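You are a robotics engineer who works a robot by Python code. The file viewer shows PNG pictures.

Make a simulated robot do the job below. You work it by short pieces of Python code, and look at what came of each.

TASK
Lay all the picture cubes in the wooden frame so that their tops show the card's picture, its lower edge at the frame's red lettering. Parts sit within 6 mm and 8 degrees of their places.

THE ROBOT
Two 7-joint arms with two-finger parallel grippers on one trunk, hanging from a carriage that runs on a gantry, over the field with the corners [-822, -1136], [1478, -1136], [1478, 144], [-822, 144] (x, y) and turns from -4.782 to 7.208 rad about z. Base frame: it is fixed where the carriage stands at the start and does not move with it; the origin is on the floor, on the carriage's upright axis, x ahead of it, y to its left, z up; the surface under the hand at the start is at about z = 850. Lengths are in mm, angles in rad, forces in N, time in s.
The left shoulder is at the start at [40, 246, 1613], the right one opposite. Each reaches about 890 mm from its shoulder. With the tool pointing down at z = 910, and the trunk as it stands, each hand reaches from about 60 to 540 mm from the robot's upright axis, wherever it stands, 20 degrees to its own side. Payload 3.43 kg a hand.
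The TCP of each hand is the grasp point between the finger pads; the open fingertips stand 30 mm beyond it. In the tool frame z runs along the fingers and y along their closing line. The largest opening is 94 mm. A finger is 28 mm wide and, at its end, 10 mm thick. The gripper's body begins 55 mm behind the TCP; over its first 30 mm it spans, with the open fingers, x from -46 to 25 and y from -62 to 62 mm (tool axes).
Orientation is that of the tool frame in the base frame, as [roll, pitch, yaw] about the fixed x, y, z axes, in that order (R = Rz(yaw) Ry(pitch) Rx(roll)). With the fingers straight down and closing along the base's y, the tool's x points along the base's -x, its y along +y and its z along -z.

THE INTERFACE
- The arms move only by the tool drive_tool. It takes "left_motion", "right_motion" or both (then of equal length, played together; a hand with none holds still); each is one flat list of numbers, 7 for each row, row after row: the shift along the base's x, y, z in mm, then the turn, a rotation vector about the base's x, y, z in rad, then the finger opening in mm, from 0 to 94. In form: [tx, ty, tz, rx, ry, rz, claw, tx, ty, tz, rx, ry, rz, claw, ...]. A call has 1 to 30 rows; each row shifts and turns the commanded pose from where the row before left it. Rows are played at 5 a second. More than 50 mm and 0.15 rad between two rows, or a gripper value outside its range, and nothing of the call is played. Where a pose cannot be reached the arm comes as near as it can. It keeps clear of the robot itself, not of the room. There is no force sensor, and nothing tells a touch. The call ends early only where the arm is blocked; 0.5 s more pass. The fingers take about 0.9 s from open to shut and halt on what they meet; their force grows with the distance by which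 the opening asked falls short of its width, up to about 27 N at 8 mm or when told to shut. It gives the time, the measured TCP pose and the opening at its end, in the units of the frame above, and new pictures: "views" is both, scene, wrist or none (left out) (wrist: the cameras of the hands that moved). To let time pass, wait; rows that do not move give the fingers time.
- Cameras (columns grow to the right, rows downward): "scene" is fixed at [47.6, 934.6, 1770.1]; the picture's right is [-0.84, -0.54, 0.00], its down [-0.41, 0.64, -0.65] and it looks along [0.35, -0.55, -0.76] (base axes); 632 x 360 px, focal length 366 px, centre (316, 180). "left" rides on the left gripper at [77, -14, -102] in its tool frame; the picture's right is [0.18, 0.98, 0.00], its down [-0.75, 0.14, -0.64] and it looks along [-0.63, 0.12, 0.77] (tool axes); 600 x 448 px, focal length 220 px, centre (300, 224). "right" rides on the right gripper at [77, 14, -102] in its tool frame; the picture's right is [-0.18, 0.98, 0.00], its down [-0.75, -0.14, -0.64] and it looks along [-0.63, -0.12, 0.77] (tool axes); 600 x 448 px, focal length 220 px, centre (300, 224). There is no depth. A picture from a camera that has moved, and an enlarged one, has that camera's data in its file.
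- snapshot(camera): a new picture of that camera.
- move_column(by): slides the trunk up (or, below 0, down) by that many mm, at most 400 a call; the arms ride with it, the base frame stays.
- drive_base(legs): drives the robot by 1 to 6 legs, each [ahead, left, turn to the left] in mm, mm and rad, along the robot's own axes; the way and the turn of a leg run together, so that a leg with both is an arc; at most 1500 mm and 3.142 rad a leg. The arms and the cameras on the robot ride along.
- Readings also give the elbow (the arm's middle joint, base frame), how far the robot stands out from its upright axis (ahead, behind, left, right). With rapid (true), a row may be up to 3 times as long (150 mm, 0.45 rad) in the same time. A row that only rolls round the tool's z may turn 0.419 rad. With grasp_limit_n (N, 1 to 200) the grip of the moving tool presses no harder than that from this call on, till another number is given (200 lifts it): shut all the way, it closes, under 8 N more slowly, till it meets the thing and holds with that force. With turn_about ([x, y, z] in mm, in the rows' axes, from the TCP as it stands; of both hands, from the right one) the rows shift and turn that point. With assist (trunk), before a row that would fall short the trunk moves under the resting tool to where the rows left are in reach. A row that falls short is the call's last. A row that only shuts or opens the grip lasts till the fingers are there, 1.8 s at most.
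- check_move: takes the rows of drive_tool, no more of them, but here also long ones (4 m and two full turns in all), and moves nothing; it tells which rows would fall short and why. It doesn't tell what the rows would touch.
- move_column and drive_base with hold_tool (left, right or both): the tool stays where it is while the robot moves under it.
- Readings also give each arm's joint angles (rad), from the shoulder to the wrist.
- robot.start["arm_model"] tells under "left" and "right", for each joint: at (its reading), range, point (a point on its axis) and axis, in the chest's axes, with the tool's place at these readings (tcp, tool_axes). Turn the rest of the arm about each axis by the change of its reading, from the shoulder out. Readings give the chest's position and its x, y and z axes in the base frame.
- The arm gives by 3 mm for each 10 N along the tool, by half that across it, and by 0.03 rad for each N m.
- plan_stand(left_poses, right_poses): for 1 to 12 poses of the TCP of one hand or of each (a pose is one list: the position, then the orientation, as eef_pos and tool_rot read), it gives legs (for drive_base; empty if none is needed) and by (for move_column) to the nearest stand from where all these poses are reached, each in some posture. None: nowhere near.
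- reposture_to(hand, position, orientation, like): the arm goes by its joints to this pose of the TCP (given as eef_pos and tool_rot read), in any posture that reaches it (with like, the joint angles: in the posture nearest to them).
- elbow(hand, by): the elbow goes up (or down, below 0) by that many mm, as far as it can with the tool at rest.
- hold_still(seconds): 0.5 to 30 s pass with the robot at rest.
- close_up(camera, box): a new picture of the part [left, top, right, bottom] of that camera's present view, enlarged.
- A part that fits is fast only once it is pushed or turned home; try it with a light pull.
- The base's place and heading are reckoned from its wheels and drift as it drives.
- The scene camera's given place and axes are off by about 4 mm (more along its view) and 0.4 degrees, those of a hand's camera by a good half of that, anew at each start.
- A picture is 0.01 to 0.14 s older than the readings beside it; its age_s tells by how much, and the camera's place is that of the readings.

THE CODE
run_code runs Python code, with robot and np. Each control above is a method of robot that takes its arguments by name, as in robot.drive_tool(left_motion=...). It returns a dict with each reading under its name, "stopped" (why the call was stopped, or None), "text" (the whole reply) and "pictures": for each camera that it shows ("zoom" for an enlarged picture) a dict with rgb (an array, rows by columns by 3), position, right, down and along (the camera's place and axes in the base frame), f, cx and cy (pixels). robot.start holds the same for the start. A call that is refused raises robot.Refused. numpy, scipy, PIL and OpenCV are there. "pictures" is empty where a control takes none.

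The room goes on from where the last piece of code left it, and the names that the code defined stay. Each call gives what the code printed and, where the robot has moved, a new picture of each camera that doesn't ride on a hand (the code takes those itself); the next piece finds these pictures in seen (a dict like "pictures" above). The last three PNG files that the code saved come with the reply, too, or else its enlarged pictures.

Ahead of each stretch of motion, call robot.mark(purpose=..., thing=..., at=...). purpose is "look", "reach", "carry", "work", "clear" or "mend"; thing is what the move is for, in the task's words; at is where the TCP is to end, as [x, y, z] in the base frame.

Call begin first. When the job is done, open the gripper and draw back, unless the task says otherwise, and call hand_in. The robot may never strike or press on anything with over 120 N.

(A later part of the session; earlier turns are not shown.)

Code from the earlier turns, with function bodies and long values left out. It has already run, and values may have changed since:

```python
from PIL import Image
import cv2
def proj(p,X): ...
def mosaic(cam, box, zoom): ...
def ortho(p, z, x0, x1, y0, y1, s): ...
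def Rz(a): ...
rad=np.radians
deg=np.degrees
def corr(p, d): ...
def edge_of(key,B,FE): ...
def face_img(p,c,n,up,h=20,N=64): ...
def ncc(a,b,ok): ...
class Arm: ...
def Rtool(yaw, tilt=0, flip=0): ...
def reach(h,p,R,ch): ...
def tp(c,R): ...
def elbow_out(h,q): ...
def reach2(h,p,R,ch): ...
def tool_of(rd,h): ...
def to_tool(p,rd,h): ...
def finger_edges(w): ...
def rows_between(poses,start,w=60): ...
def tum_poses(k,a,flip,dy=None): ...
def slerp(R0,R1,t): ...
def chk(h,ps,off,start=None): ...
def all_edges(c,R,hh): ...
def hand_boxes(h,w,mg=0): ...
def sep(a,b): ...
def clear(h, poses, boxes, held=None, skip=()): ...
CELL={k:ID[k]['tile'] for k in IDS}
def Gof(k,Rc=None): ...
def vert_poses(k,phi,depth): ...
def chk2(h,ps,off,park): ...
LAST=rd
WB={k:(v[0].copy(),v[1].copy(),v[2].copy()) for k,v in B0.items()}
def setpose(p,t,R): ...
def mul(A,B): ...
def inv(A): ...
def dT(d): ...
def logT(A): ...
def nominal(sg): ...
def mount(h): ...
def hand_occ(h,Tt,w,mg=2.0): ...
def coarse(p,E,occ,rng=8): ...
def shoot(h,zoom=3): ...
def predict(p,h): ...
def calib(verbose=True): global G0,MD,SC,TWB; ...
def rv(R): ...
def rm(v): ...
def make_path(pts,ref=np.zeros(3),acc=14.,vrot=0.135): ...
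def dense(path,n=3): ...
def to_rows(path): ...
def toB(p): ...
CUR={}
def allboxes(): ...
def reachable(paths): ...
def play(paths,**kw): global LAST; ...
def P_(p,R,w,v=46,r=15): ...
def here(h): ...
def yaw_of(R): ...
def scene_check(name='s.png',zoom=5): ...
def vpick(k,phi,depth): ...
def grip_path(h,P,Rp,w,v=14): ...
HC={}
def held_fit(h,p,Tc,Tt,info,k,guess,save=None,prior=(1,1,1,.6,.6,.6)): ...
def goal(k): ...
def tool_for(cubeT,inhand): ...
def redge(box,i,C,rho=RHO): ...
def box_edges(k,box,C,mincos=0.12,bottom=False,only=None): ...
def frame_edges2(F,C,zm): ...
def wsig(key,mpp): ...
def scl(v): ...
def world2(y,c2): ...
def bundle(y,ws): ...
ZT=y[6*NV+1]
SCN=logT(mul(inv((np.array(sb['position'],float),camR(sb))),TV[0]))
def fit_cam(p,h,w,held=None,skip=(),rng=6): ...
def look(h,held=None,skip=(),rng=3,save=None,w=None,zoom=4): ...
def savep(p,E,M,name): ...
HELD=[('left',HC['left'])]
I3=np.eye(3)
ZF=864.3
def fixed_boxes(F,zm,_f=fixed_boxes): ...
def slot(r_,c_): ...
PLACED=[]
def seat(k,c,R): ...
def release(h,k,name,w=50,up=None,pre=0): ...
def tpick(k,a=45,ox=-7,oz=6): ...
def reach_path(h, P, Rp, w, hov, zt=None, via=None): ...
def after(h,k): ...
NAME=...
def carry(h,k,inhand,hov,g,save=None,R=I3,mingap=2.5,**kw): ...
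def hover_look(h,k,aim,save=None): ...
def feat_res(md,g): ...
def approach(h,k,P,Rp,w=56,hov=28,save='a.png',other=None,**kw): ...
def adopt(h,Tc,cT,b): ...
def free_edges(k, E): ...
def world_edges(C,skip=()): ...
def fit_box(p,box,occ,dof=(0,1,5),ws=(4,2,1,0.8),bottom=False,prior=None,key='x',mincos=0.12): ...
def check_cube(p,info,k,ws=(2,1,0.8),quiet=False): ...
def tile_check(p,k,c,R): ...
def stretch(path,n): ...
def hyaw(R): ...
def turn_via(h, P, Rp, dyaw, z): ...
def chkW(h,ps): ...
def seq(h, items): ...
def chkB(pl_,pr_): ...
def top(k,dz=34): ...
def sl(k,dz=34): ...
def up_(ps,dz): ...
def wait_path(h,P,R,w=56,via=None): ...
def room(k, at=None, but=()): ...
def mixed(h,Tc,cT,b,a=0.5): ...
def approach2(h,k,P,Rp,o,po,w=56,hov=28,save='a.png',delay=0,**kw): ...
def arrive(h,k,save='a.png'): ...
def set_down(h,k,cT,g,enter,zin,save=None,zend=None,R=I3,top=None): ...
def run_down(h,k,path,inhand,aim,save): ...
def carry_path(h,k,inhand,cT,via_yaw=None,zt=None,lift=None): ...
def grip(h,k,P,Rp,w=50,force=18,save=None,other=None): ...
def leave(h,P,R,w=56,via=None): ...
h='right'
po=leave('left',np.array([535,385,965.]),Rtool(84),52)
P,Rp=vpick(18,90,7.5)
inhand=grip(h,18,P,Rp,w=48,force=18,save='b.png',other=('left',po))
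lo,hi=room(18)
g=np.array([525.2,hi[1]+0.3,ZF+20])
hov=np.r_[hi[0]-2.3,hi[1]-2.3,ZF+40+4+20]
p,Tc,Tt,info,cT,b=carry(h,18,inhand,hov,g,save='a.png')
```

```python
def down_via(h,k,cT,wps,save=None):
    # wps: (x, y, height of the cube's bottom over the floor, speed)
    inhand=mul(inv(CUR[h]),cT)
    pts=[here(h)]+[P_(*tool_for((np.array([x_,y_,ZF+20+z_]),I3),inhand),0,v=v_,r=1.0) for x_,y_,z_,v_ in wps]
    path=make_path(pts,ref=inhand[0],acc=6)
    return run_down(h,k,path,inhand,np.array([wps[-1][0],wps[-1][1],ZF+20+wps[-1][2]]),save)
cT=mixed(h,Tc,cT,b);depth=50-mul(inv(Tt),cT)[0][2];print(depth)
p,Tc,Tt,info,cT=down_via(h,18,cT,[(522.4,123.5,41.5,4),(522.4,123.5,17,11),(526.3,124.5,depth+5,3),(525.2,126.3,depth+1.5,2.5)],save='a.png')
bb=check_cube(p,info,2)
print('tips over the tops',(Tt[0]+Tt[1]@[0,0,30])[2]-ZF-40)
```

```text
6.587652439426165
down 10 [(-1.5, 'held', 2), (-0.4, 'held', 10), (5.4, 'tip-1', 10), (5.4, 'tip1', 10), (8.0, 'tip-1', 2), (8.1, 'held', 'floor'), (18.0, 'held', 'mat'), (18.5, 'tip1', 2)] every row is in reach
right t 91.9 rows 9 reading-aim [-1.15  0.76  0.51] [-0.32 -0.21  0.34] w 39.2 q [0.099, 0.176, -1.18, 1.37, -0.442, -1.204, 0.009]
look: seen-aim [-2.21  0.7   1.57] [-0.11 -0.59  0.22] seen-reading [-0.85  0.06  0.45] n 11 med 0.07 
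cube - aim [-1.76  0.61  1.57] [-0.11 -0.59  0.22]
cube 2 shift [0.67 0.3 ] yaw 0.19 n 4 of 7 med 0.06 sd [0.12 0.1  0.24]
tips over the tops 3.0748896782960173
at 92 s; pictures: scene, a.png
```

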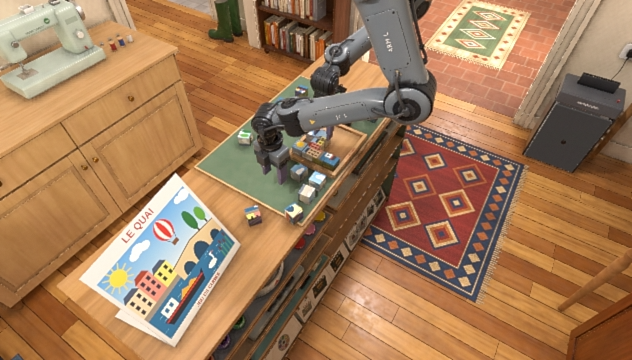

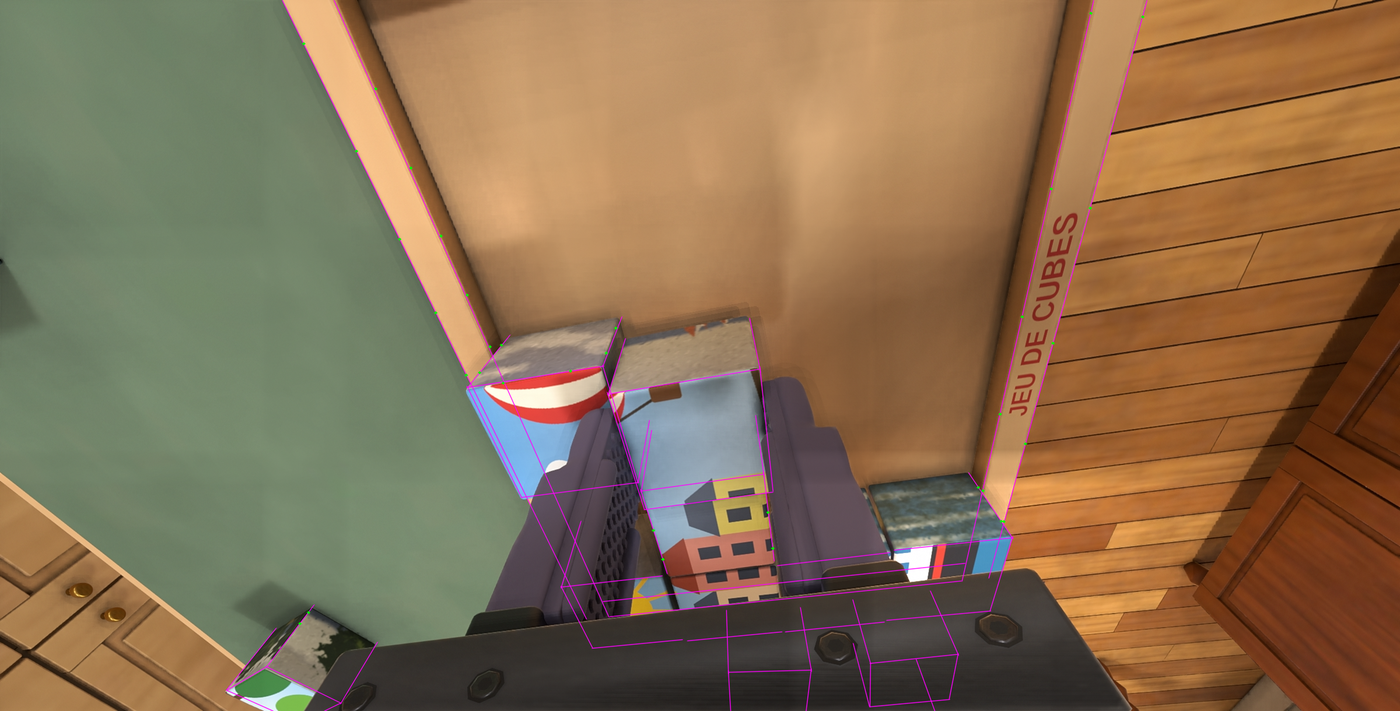

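```python
def release(h,k,name,w=50,up=None,pre=None):
    p0,R0=CUR[h];path=[(p0,R0,0.)]
    if pre is not None: p0=p0+np.array(pre,float);path+=[(p0,R0,0.),(p0,R0,0.)]
    tipz=min((p0+R0@[sx*14,0,30])[2] for sx in(-1,1));up=up or ZF+40+12-tipz
    n0=len(path);path+=make_path([P_(p0,R0,w),P_(p0+[0,0,up],R0,w,v=25)])
    c_=clear(h,dense(path[n0:]),allboxes())[:3];print('release',c_)
    robot.mark(purpose='clear',thing='picture cube (%s)'%name,at=toB(path[-1][0]))
    play({h:path})
if bb is not None: seat(2,*bb[:2])
seat(18,cT[0]+[1,-0.4,0],cT[1])
release(h,18,NAME[18],w=47,pre=[1.0,-0.4,-1.5])
p,Tc,Tt,info=after(h,18)
savep(p,world_edges(Tc[0]),None,'a.png')
def scene_fit(ks=None,name='s.png'):
    S=corr(mosaic('scene',[280,112,376,186],6),SCN);return S
S=scene_fit();Image.fromarray(S['rgb']).resize((1152,888),Image.LANCZOS).save('b.png')
```

```text
release [(1.8, 'tip-1', 2), (3.3, 'tip-1', 18), (3.6, 'tip1', 18)]
right t 93.8 rows 5 reading-aim [-0.35  1.17 -2.05] [-0.21  0.38  0.12] w 47.4 q [0.089, 0.18, -1.161, 1.4, -0.459, -1.23, 0.01]
look: seen-aim [ 0.59  0.45 -1.03] [-0.05  0.16 -0.04] seen-reading [-0.69 -1.12  0.22] n 13 med 0.13 
cube 18 shift [ 0.8  -0.31] yaw 0.82 n 3 of 3 med 0.03 sd [0.09 0.09 0.29]
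placed 18 (1, 2) [525.23 126.2 ] yaw 1.04 off grid [-0.02  1.88] walls far 41.8 near 82.9 left 80.8 right 84.6
at 94 s; pictures: scene, a.png, b.png
```

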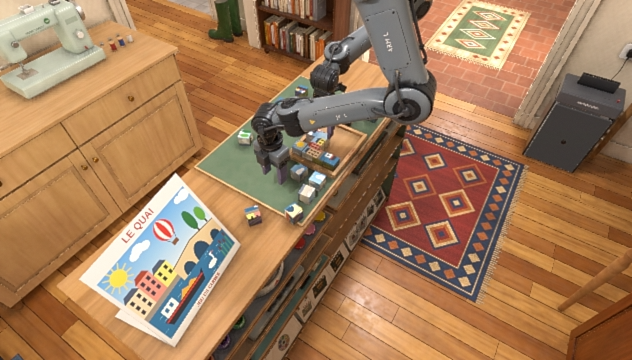

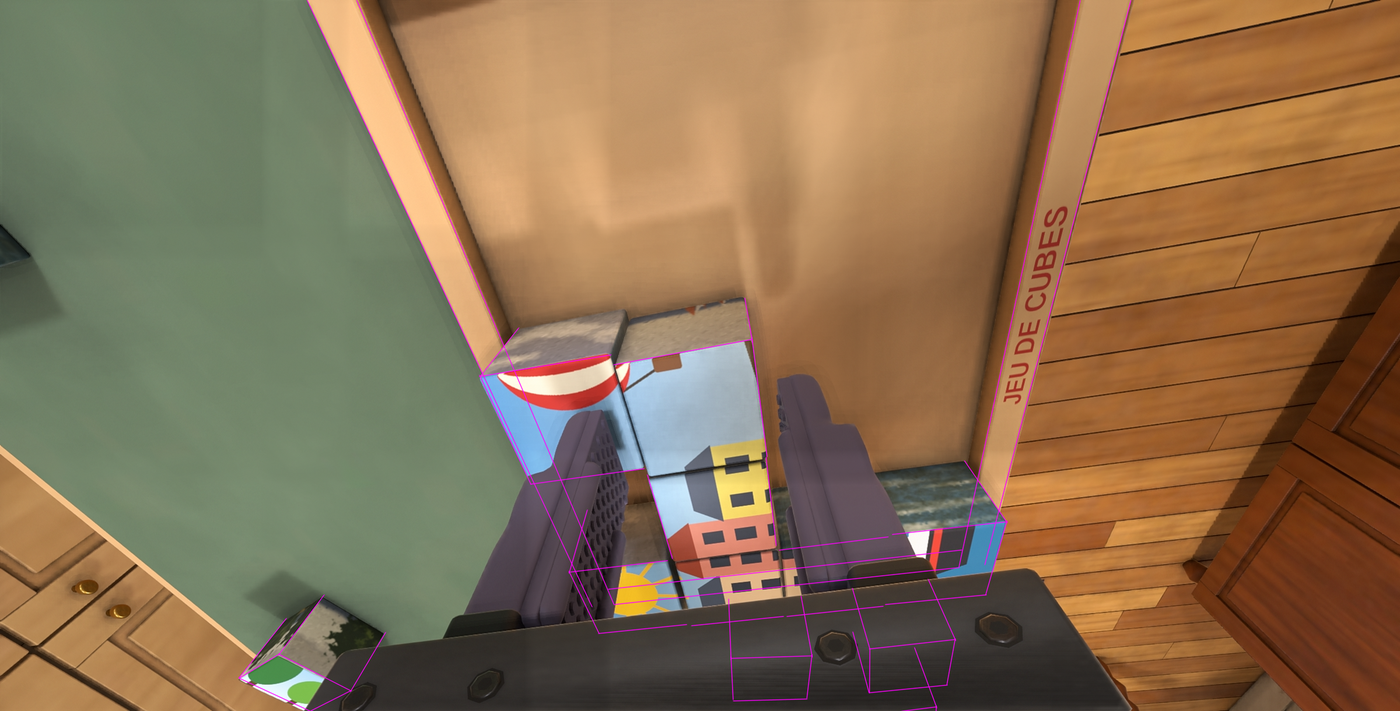

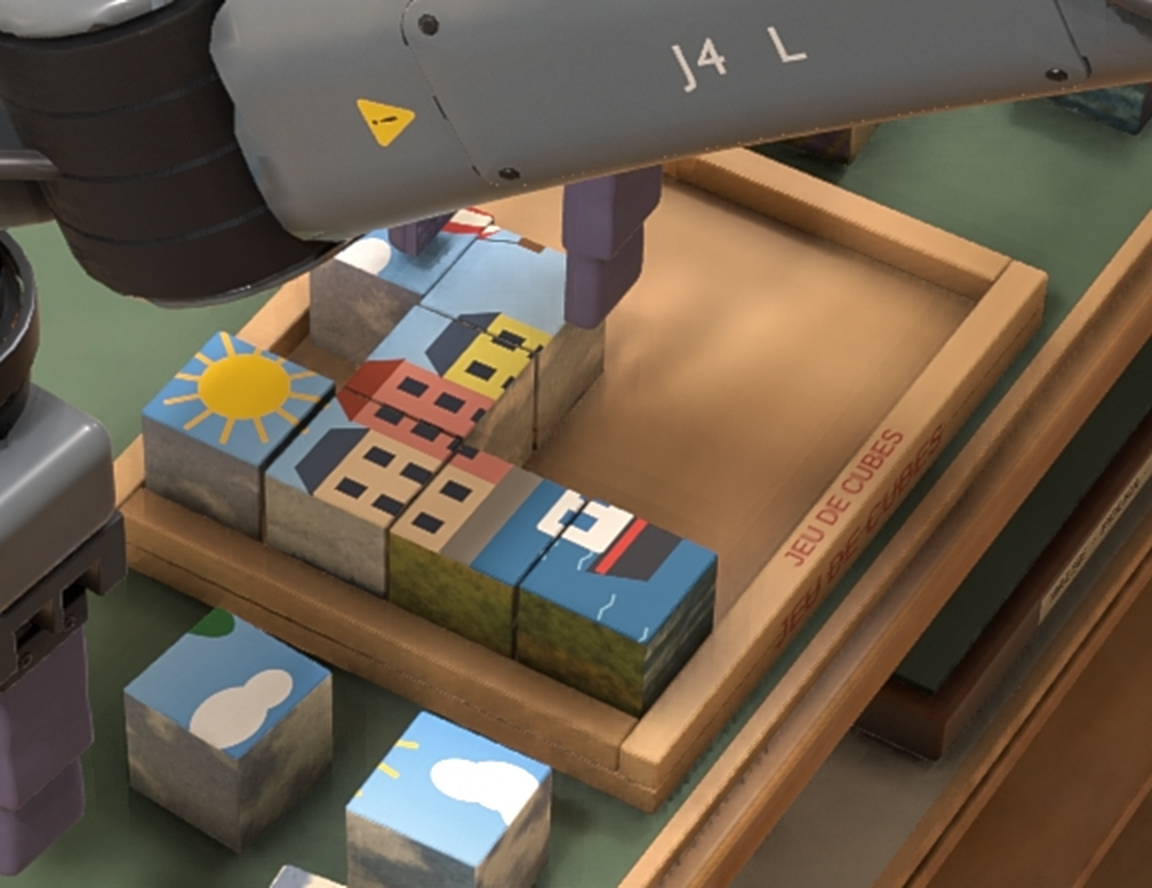

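```python
def depth_phi(k,phi,d): return vpick(k,phi,d)
PR,RR=tpick(17,45,-7,8.5);po=reach_path('right',PR,RR,50,28)
P,Rp=vpick(8,-90,7.5)
pl=reach_path('left',P,Rp,54,22,zt=ZT+30)
print(len(po),len(pl),clear('left',dense(pl),allboxes())[:4],clear('right',dense(po),allboxes())[:4])
n=max(len(po),len(pl));print(reachable({'left':stretch(pl,n),'right':stretch(po,n)}))
L=seq('left',[(top(8,64),54),(top(8,42),54),(top(8,110),54),(sl(8,100),-90),(sl(8,50),-90),(sl(8,80),-90),(top(4,70),-88),(top(4,42),-88),(top(4,100),-88),(sl(4,100),0),(sl(4,50),0),(sl(4,80),0),(top(7,70),74),(top(7,42),74),(top(7,110),74),(sl(7,100),-90),(sl(7,50),-90)])
print(chkB(L,[po[len(po)//2][:2],po[-1][:2]]))
Image.fromarray(seen['scene']['rgb'][:8,:8]).save('a.png')
```

```text
19 10 [(14.5, 'tip-1', 8), (14.5, 'tip1', 8)] [(6.6, 'tip-1', 17), (6.6, 'tip1', 17), (6.6, 'tip-1', 16), (10.9, 'tip1', 10)]
every row is in reach
every row is in reach
at 94 s; pictures: scene, a.png
```

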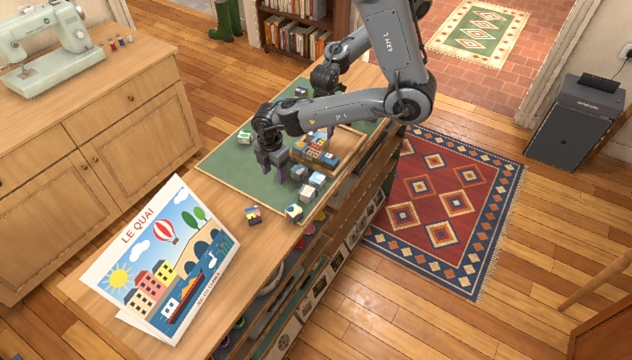

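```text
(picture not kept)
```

```python
h='left';k=8
approach2(h,8,P,Rp,'right',po,w=54,hov=22,zt=ZT+30)
P,Rp=vpick(8,-90,8)
inhand=grip(h,8,P,Rp,w=48,force=18)
lo,hi=room(8)
g=np.array([hi[0]+0.3,hi[1]-0.3,ZF+20]);hov=np.r_[hi[0]-3,hi[1]-3.5,ZF+40+5+20]
p,Tc,Tt,info,cT,b=carry(h,8,inhand,hov,g,save='b.png')
tile_check(p,8,*b)
```

```text
reach 19 [(14.5, 'tip-1', 8), (14.5, 'tip1', 8)] [(6.6, 'tip-1', 17), (6.6, 'tip1', 17), (6.6, 'tip-1', 16), (10.9, 'tip1', 10)] every row is in reach
left t 97.8 rows 18 reading-aim [-0.41 -0.58  1.89] [-0.14  0.11  0.15] w 53.4 q [-0.396, -0.037, 0.529, 1.553, -0.426, -1.161, 0.838]
right t 97.8 rows 18 reading-aim [ 0.91 -0.07  0.31] [0.28 0.21 0.31] w 49.3 q [-0.236, 0.489, -1.415, 1.401, 1.012, -0.367, 0.691]
look: seen-aim [ 0.19 -0.99  2.95] [-0.23  0.2   0.34] seen-reading [ 0.41 -0.59  0.98] n 8 med 0.06 
cube 8 shift [-0.02  0.04] yaw 0.20 n 6 of 6 med 0.06 sd [0.11 0.12 0.43]
grip [(4.0, 'tip-1', 8), (4.0, 'tip1', 8), (18.0, 'fin-1', 8), (18.0, 'fin1', 8), (26.1, 'tip-1', 'mat')]
left t 99.8 rows 5 reading-aim [-0.15  0.17 -2.21] [ 0.09 -0.36 -0.44] w 39.0 q [-0.377, 0.002, 0.487, 1.447, -0.372, -1.075, 0.819]
look: seen-aim [ 0.47  0.8  -1.9 ] [ 0.18 -0.32 -0.2 ] seen-reading [-0.17 -0.39  0.03] n 2 med 0.05 
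gripped: cube moved [0.59 0.35] -0.53 n 6 med 0.09 in tool [ 0.53 -0.25 40.1 ] width 39.0
room x 442.4..485.0 ['wall', 10]  y 41.6..166.9 ['wall', 1]
carry 27 [(5.0, 'held', 1), (5.0, 'held', 14), (5.0, 'held', 11), (5.0, 'held', 10), (5.0, 'held', 18)] every row is in reach
left t 105.6 rows 26 reading-aim [-0.74 -0.07  0.33] [ 0.17 -0.13  0.11] w 39.0 q [-0.08, 0.449, -1.066, 1.723, -0.473, -1.255, 0.009]
look: seen-aim [-0.82  1.02  1.34] [0.13 0.12 0.1 ] seen-reading [ 0.27 -0.53 -0.02] n 22 med 0.09 
held: moved [ 0.25 -0.54 -0.66] [-0.49 -0.1   0.07] n 6 med 0.04 in tool [-0.01 -0.01 40.76]
cube - aim [-0.9   1.11  1.34] [0.13 0.12 0.1 ] | refit [-0.66  0.57  0.69] [-0.35  0.01  0.16]
tile match by quarter turns [0.87, 0.12, -0.47, -0.23]
at 106 s; pictures: scene, a.png, b.png
```

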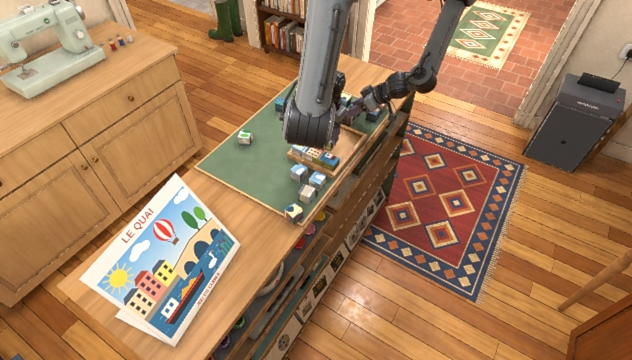

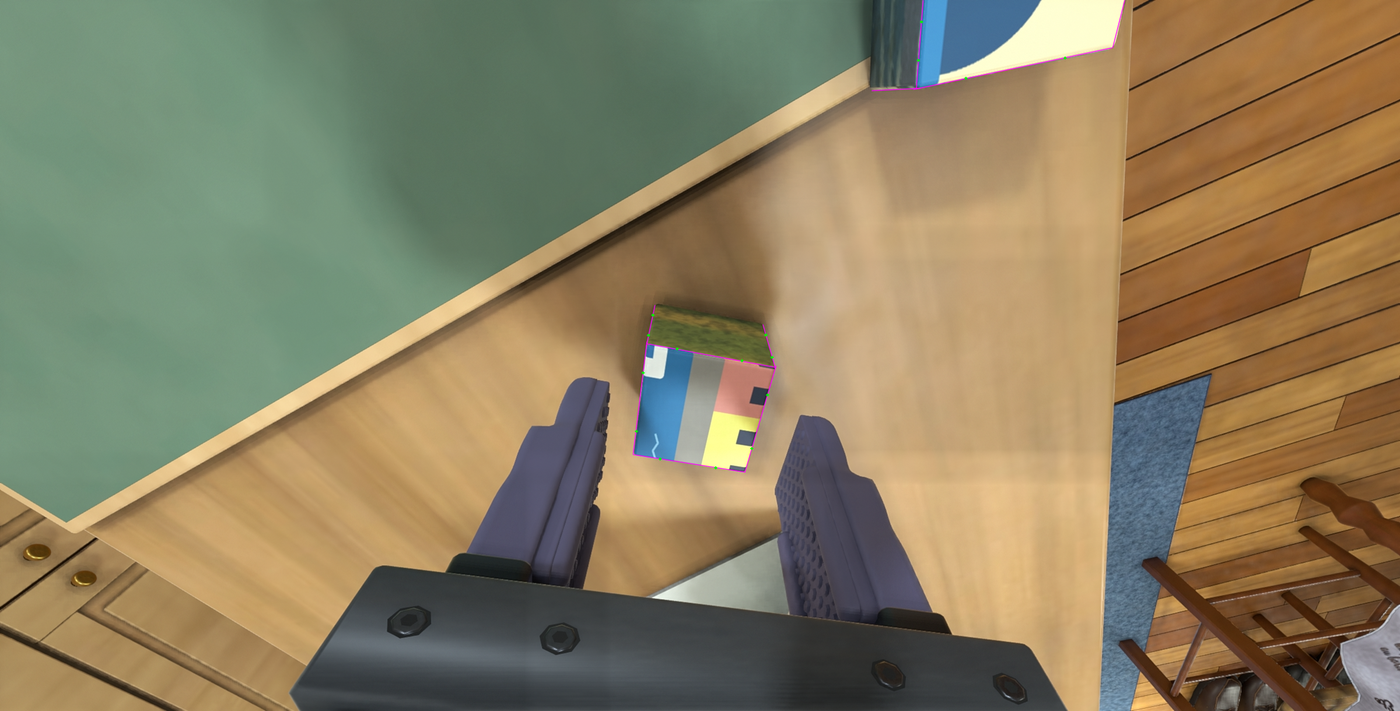

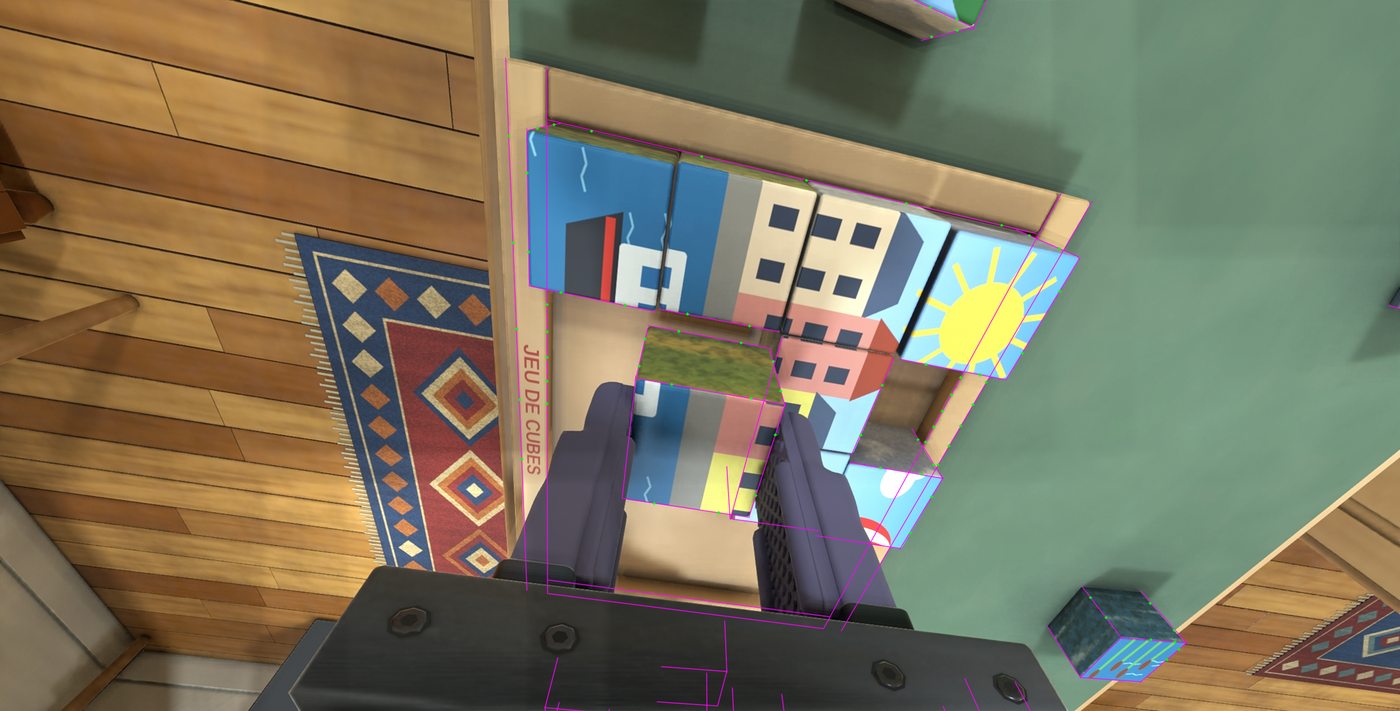

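```python
HELD.pop()
cT=mixed(h,Tc,cT,b,1.0);depth=50-mul(inv(Tt),cT)[0][2];print(depth)
p,Tc,Tt,info,cT=down_via(h,8,cT,[(482,163.7,41.5,5),(482,163.7,22,11),(484.9,166.5,depth+5,5),(484.9,166.5,depth+1.5,3)],save='a.png')
def tips(h): return min((CUR[h][0]+CUR[h][1]@[sx*14,sy*25,30])[2] for sx in(-1,1) for sy in(-1,1))-ZF-40
print('tips',tips(h))
```

```text
9.24386552782937
down 9 [(0.1, 'held', 10), (0.3, 'held', 18), (0.4, 'held', 1), (0.5, 'held', 14), (0.8, 'held', 11), (6.5, 'tip-1', 1), (6.5, 'tip1', 1), (9.6, 'tip1', 10)] every row is in reach
left t 107.8 rows 8 reading-aim [-0.08 -0.23 -1.76] [-0.06 -0.18 -0.35] w 39.0 q [-0.021, 0.44, -1.148, 1.597, -0.394, -1.148, -0.017]
look: seen-aim [-1.16  0.46 -0.69] [-0.   -0.21 -0.14] seen-reading [ 0.03 -0.02 -0.39] n 24 med 0.13 {np.str_('3'): 0.43}
cube - aim [-1.01  0.46 -0.69] [-0.   -0.21 -0.14]
tips 0.7055076000174267
at 108 s; pictures: scene, a.png
```

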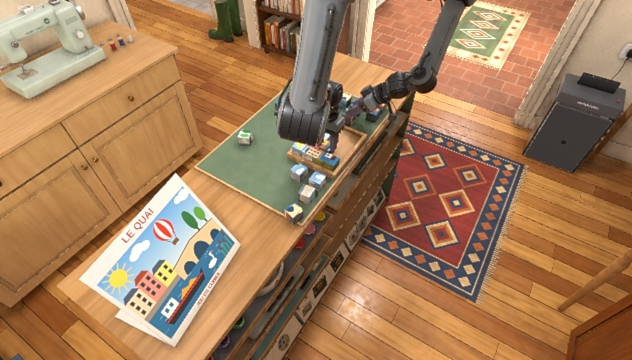

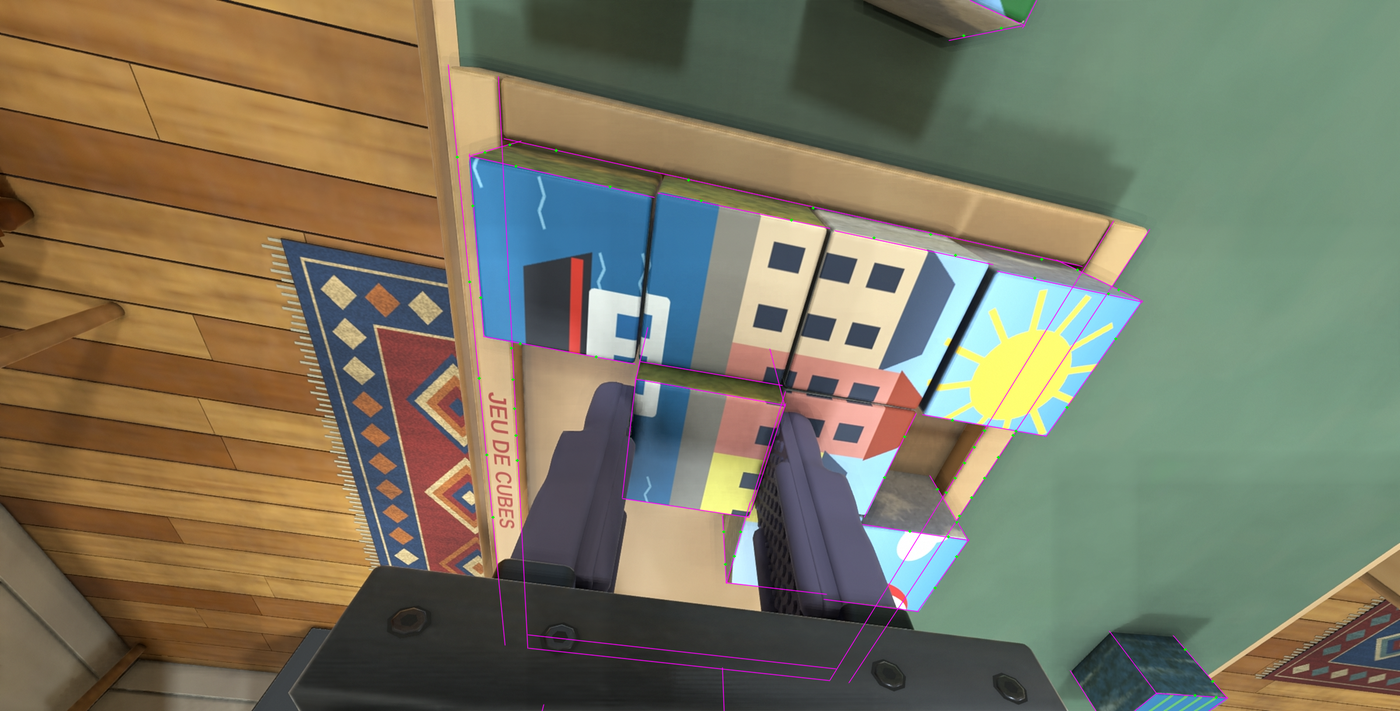

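```python
seat(8,cT[0]+[0.6,-0.2,0],cT[1])
release(h,8,NAME[8],w=46,pre=[0.6,-0.2,0.6])
p,Tc,Tt,info=after(h,8)
def survey(p,info,ks=None):
    for j in(ks or PLACED):
        occ={i:v for i,v in info['occ'].items() if i!=j}
        b_,i2=fit_box(p,WB[j],occ,ws=(1.3,0.8,0.7),key=j,prior=np.full(6,0.5))
        if b_ is not None and i2['n']>=2 and i2['med']<0.15:
            print(' ',j,CELL[j],b_[0][:2],'yaw %.2f'%yaw_of(b_[1]),'shift',(b_[0]-WB[j][0])[:2],'n',i2['n'],'sd',i2['sd']);seat(j,*b_[:2])
survey(p,info)
s=calib()
P,Rp=vpick(4,0,7.5)
approach(h,4,P,Rp,w=50,hov=22,zt=ZF+40+20)
P,Rp=vpick(4,0,7.5)
inhand=grip(h,4,P,Rp,w=48,force=18)
```

```text
release [(1.4, 'tip1', 10), (2.9, 'tip1', 8), (3.1, 'tip-1', 8)]
left t 109.5 rows 5 reading-aim [ 0.37 -0.59 -1.65] [-0.06  0.02 -0.26] w 46.2 q [-0.037, 0.445, -1.119, 1.637, -0.424, -1.178, -0.01]
look: seen-aim [ 0.61 -0.17 -0.16] [ 0.03  0.09 -0.05] seen-reading [-0.63  0.34  0.98] n 27 med 0.14 
cube 8 shift [0.6  0.17] yaw 0.12 n 2 of 2 med 0.01 sd [0.09 0.1  0.33]
placed 8 (2, 1) [485.09 166.94] yaw -0.03 off grid [0.94 1.51] walls far 81.9 near 42.7 left 40.1 right 125.3
  2 (0, 2) [565.33 123.58] yaw -0.12 shift [-0.1   0.05] n 3 sd [0.17 0.2  0.49]
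  11 (3, 0) [442.92 206.04] yaw -0.07 shift [-0.06 -0.06] n 4 sd [0.08 0.08 0.33]
  5 (0, 0) [566.91 205.93] yaw 0.07 shift [ 0.16 -0.04] n 4 sd [0.1  0.12 0.35]
  18 (1, 2) [525.13 126.33] yaw 1.67 shift [-0.11  0.13] n 3 sd [0.19 0.16 0.7 ]
  8 (2, 1) [485.1  166.94] yaw -0.00 shift [0.01 0.  ] n 2 sd [0.08 0.1  0.3 ]
MD {'left': array([ 0.66,  0.55, -2.07,  0.13, -0.09,  0.12]), 'right': array([ 1.35,  0.5 ,  2.12,  0.07, -0.15, -0.08])} G [ 23.95 -64.15  21.61  39.34  13.65  28.34] W [ 2.24 -0.61 -4.17 -0.03 -0.06  0.02 -0.12  0.29 -0.05] scale -0.0011 cost 88.9 337
reach 9 [(11.8, 'tip1', 14), (11.8, 'tip1', 10), (11.8, 'tip1', 8), (11.9, 'tip-1', 11), (11.9, 'tip-1', 8)] every row is in reach
left t 111.3 rows 8 reading-aim [ 0.06  0.45 -0.35] [-0.03  0.03 -0.37] w 50.0 q [-0.134, 0.754, -1.117, 1.765, -0.337, -0.995, -0.014]
look: seen-aim [ 0.79 -0.02  0.59] [ 0.27  0.23 -0.22] seen-reading [0.53 0.73 0.13] n 24 med 0.12 {np.str_('11'): 0.46}
cube 4 shift [ 0.04 -0.26] yaw 0.02 n 6 of 6 med 0.03 sd [0.06 0.12 0.27]
grip [(4.0, 'tip-1', 4), (4.0, 'tip1', 4), (12.1, 'tip1', 3), (18.5, 'fin-1', 4), (18.5, 'fin1', 3), (18.5, 'fin1', 4)]
left t 113.3 rows 5 reading-aim [-1.16 -1.9  -1.85] [-0.24 -0.39  0.07] w 39.3 q [-0.099, 0.726, -1.183, 1.682, -0.262, -0.944, -0.037]
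look: seen-aim [-0.84 -1.23 -0.34] [-0.11 -0.33  0.26] seen-reading [0.68 0.15 0.6 ] n 16 med 0.12 
gripped: cube moved [-0.63  0.04] -0.08 n 6 med 0.11 in tool [ 1.36  0.02 42.16] width 39.3
at 113 s; pictures: scene, a.png
```

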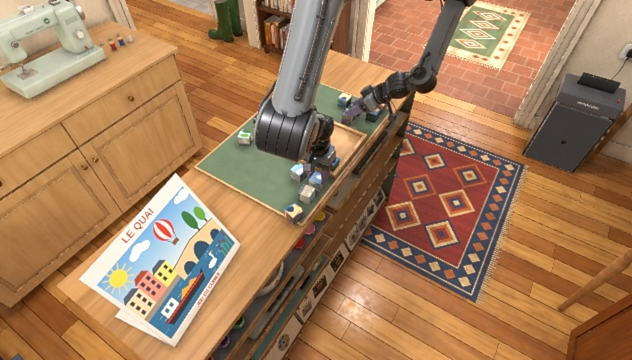

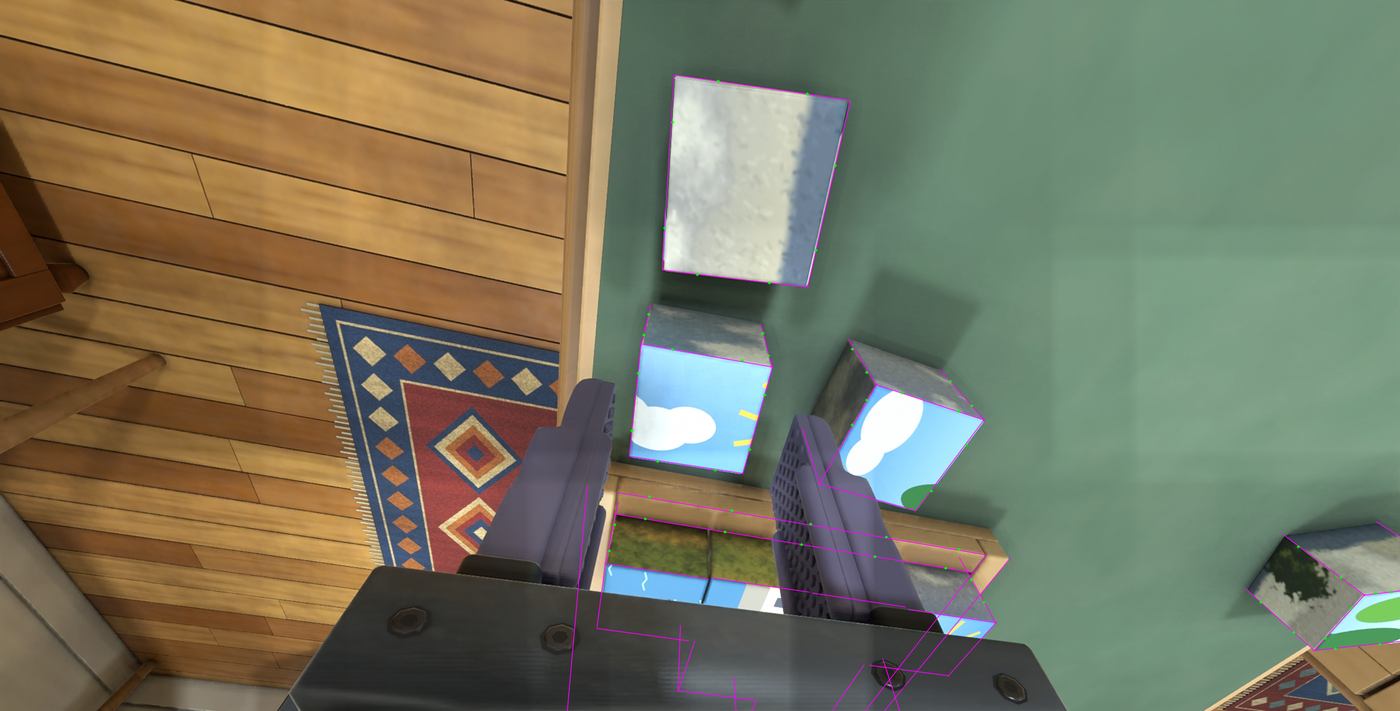

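```python
lo,hi=room(4)
g=np.array([566.1,(lo[1]+hi[1])/2,ZF+20]);hov=np.r_[568.5,g[1],ZF+40+7+20]
p,Tc,Tt,info,cT,b=carry(h,4,inhand,hov,g,save='a.png')
tile_check(p,4,*b)
survey(p,info,[2,5,10,18]);lo,hi=room(4)
```

```text
room x 565.2..567.0 [10, 'wall']  y 163.6..165.9 [2, 5]
carry 19 [(7.0, 'held', 2), (7.0, 'held', 5), (7.0, 'held', 14), (7.0, 'held', 10), (7.0, 'held', 18), (20.7, 'held', 6)] every row is in reach
left t 117.3 rows 18 reading-aim [-0.45  0.08  0.18] [-0.14 -0.34 -0.17] w 38.8 q [-0.197, 0.229, -0.717, 1.641, -0.134, -1.337, 0.885]
look: seen-aim [0.15 0.16 0.22] [-0.1  -0.31  0.06] seen-reading [ 0.07  0.48 -0.49] n 28 med 0.10 {np.str_('2'): 0.38, np.str_('5'): 0.69, np.str_('10'): 0.37}
held: moved [-0.26  0.07  0.37] [ 0.7  -0.41  0.03] n 6 med 0.03 in tool [ 1.62  0.09 41.79]
cube - aim [0.38 0.08 0.21] [-0.1  -0.31  0.06] | refit [0.12 0.15 0.58] [ 0.6  -0.72  0.09]
tile match by quarter turns [0.36, 0.1, -0.26, -0.11]
  2 (0, 2) [565.77 123.42] yaw 0.57 shift [ 0.44 -0.16] n 2 sd [0.12 0.09 0.47]
  18 (1, 2) [525.54 126.33] yaw 1.36 shift [0.42 0.  ] n 2 sd [0.15 0.11 0.53]
room x 565.2..567.0 [10, 'wall']  y 163.6..165.9 [2, 5]
at 117 s; pictures: scene, a.png
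```

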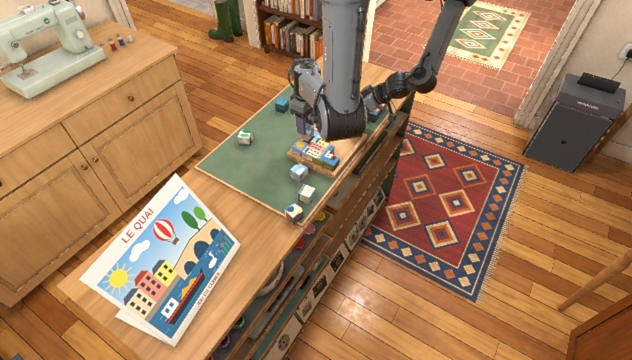

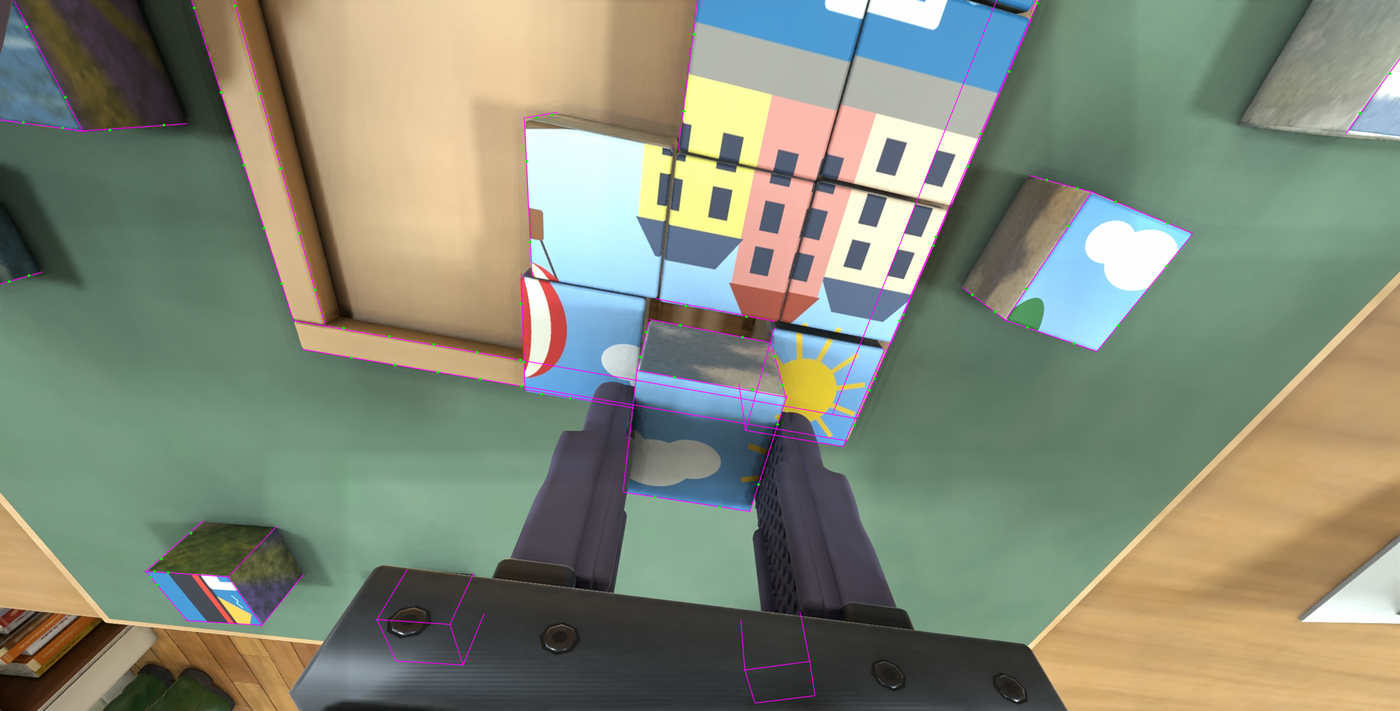

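```python
def plan_view(p,cT,name,ctr=None,half=45,s=10):
    ctr=cT[0] if ctr is None else ctr
    x0_,x1_,y0_,y1_=ctr[0]-half,ctr[0]+half,ctr[1]-half,ctr[1]+half
    im=ortho(p,ZF+40-0.35,x0_,x1_,y0_,y1_,s).copy()
    def sq(c,R,col):
        P=np.array([c+R@[sx*20,sy*20,0] for sx,sy in((-1,-1),(1,-1),(1,1),(-1,1))])
        uv=np.stack([(y1_-P[:,1])*s-0.5,(x1_-P[:,0])*s-0.5],1)
        cv2.polylines(im,[(uv*16).astype(np.int32)],True,col,1,cv2.LINE_AA,4)
    for j in PLACED: sq(WB[j][0],WB[j][1],(255,0,255))
    if cT is not None: sq(cT[0]-cT[1][:,2]*20,cT[1],(0,255,0))
    Image.fromarray(im).save(name)
plan_view(p,cT,'a.png',ctr=np.array([545,165]),half=65,s=8)
for m in info['M']:
    if m[0][0] in(2,5,10,18,'fF','fL'):
        e=[e for e in info['E'] if e[0]==m[0]][0];X=e[1]+m[1][:,None]*(e[2]-e[1])
        print(m[0],X.mean(0),((m[2]-proj(p,X))@m[3])*m[4],round(m[5],1))
```

```text
('fF', 5, 1) [587.38  61.32 876.  ] [-0.48 -0.37 -0.25 -0.14 -0.03] 14.3
('fF', 7, 0) [598.97  61.32 875.71] [0.01 0.02 0.03 0.04 0.06] 26.2
('fL', 3, 0) [515.14 239.03 875.63] [0.08 0.07 0.06 0.06 0.05] 28.5
(2, 1, 0) [564.75 103.62 903.4 ] [0.34 0.05] 16.8
(2, 7, 0) [585.17 114.77 903.67] [0.57 0.43] 19.2
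(5, 3, 0) [567.24 225.84 903.57] [-0.72 -0.65] 27.6
(10, 7, 0) [545.04 166.16 903.45] [0.47 0.27] 32.4
(18, 1, 0) [525.71 106.38 903.39] [-0.1   0.12] 24.8
(18, 8, 0) [505.75 106.59 883.49] [-0.37 -0.49] 4.9
at 117 s; pictures: a.png
```

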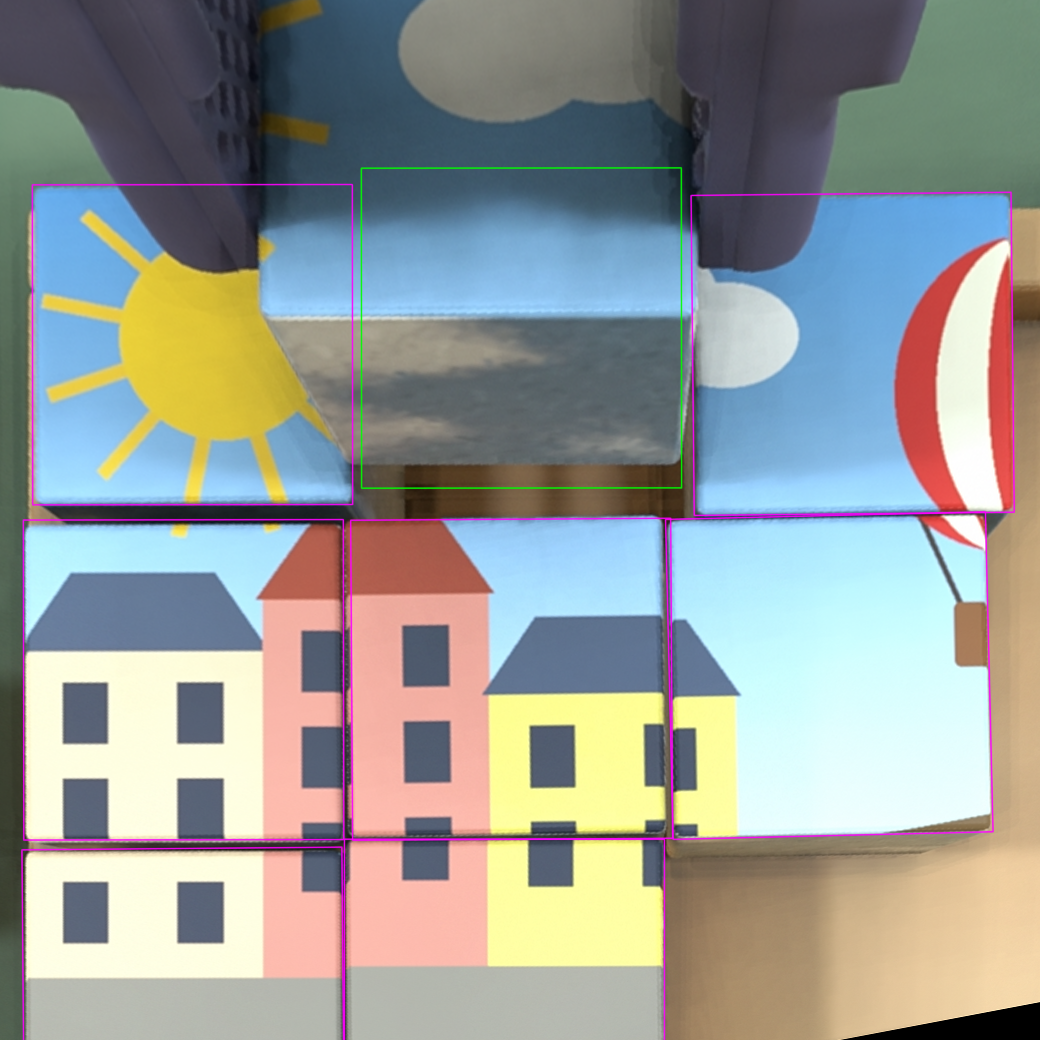

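```python
cT=mixed(h,Tc,cT,b,0.6);depth=50-mul(inv(Tt),cT)[0][2];print(depth)
p,Tc,Tt,info,cT=down_via(h,4,cT,[(568.3,164.75,41.6,3)])
plan_view(p,cT,'a.png',ctr=np.array([555,165]),half=45,s=10)
```

```text
8.065296784590032
down 4 [(1.6, 'held', 2), (1.6, 'held', 5), (3.1, 'held', 10), (3.2, 'held', 14), (3.2, 'held', 18), (29.5, 'held', 'fF')] every row is in reach
left t 118.2 rows 3 reading-aim [-0.7  -0.77 -1.3 ] [ 0.37  0.   -0.16] w 38.8 q [-0.187, 0.225, -0.724, 1.616, -0.131, -1.332, 0.885]
look: seen-aim [ 0.16  0.59 -0.18] [ 0.37 -0.01  0.03] seen-reading [ 0.15  1.04 -1.31] n 26 med 0.07 {np.str_('10'): 0.38}
cube - aim [ 0.16  0.85 -0.17] [ 0.37 -0.01  0.03]
at 118 s; pictures: scene, a.png
```

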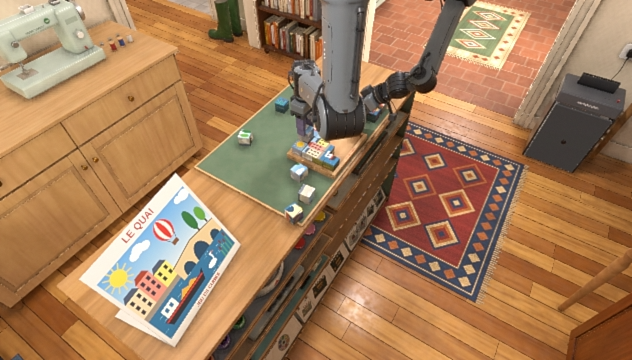

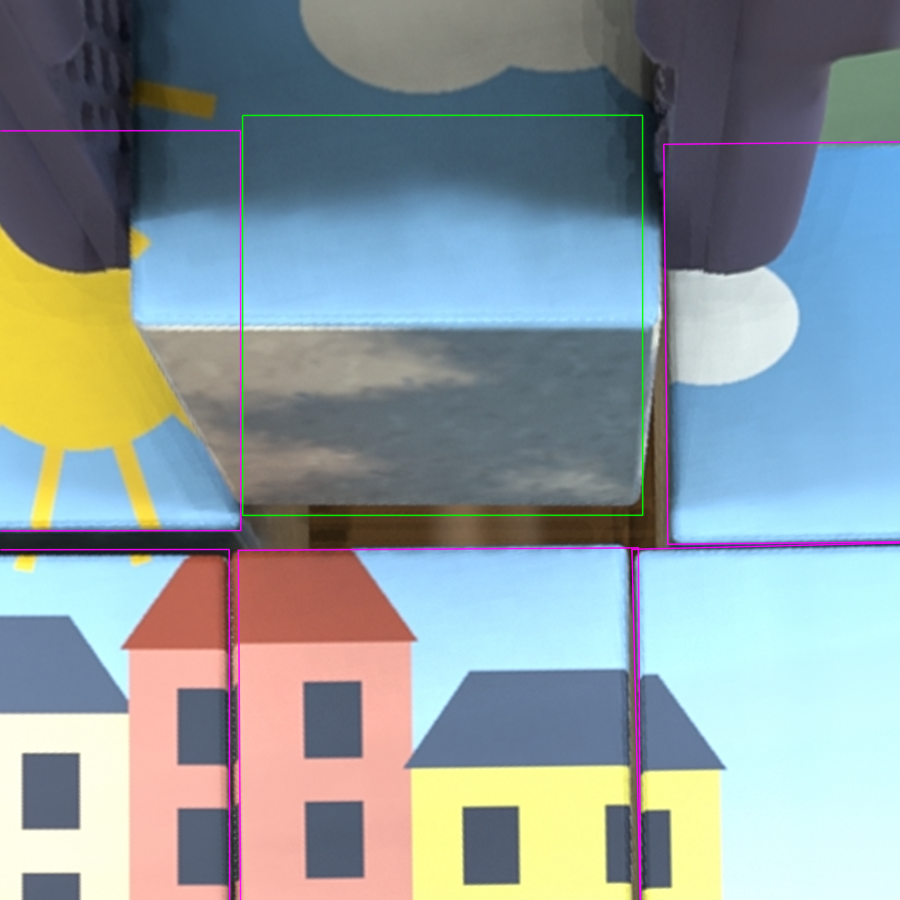

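```python
def down_via(h,k,cT,wps,save=None,keep=0.55):
    # wps: (x, y, height of the cube's bottom over the floor, speed); small tilts are left alone
    inhand=mul(inv(CUR[h]),cT);e=deg(rv(cT[1]));R=rm(rad(np.where(np.abs(e)<keep,e,0)*[1,1,1 if abs(e[2])<0.3 else 0]))
    pts=[here(h)]+[P_(*tool_for((np.array([x_,y_,ZF+20+z_]),R),inhand),0,v=v_,r=0.6) for x_,y_,z_,v_ in wps]
    path=make_path(pts,ref=inhand[0],acc=6)
    return run_down(h,k,path,inhand,np.array([wps[-1][0],wps[-1][1],ZF+20+wps[-1][2]]),save)
p,Tc,Tt,info,cT=down_via(h,4,cT,[(568.2,164.6,40.9,1.2),(568.0,164.6,34,4),(566.0,164.8,22,7),(565.7,164.9,15.5,5)])
plan_view(p,cT,'a.png',ctr=np.array([555,165]),half=45,s=10)
b,i2=held_fit(h,p,Tc,Tt,info,4,cT)
```

```text
down 9 [(0.5, 'held', 10), (0.6, 'held', 18), (0.9, 'held', 5), (1.1, 'held', 2), (2.1, 'held', 14), (3.3, 'held', 'fF'), (8.2, 'tip-1', 10), (8.2, 'tip1', 10)] every row is in reach
left t 120.2 rows 8 reading-aim [-1.17 -1.06 -0.7 ] [ 0.    0.01 -0.19] w 38.8 q [-0.164, 0.216, -0.754, 1.52, -0.108, -1.258, 0.887]
look: seen-aim [-0.56 -0.34 -0.29] [-0.02 -0.02 -0.01] seen-reading [ 0.38  1.37 -0.62] n 20 med 0.06 {np.str_('13'): 0.33}
cube - aim [-0.55 -0.35 -0.29] [ 0.35 -0.03  0.01]
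held: moved [-0.07 -0.05  0.12] [ 0.45 -0.42 -0.07] n 5 med 0.03 in tool [ 1.58  0.02 41.81]
at 120 s; pictures: scene, a.png
```

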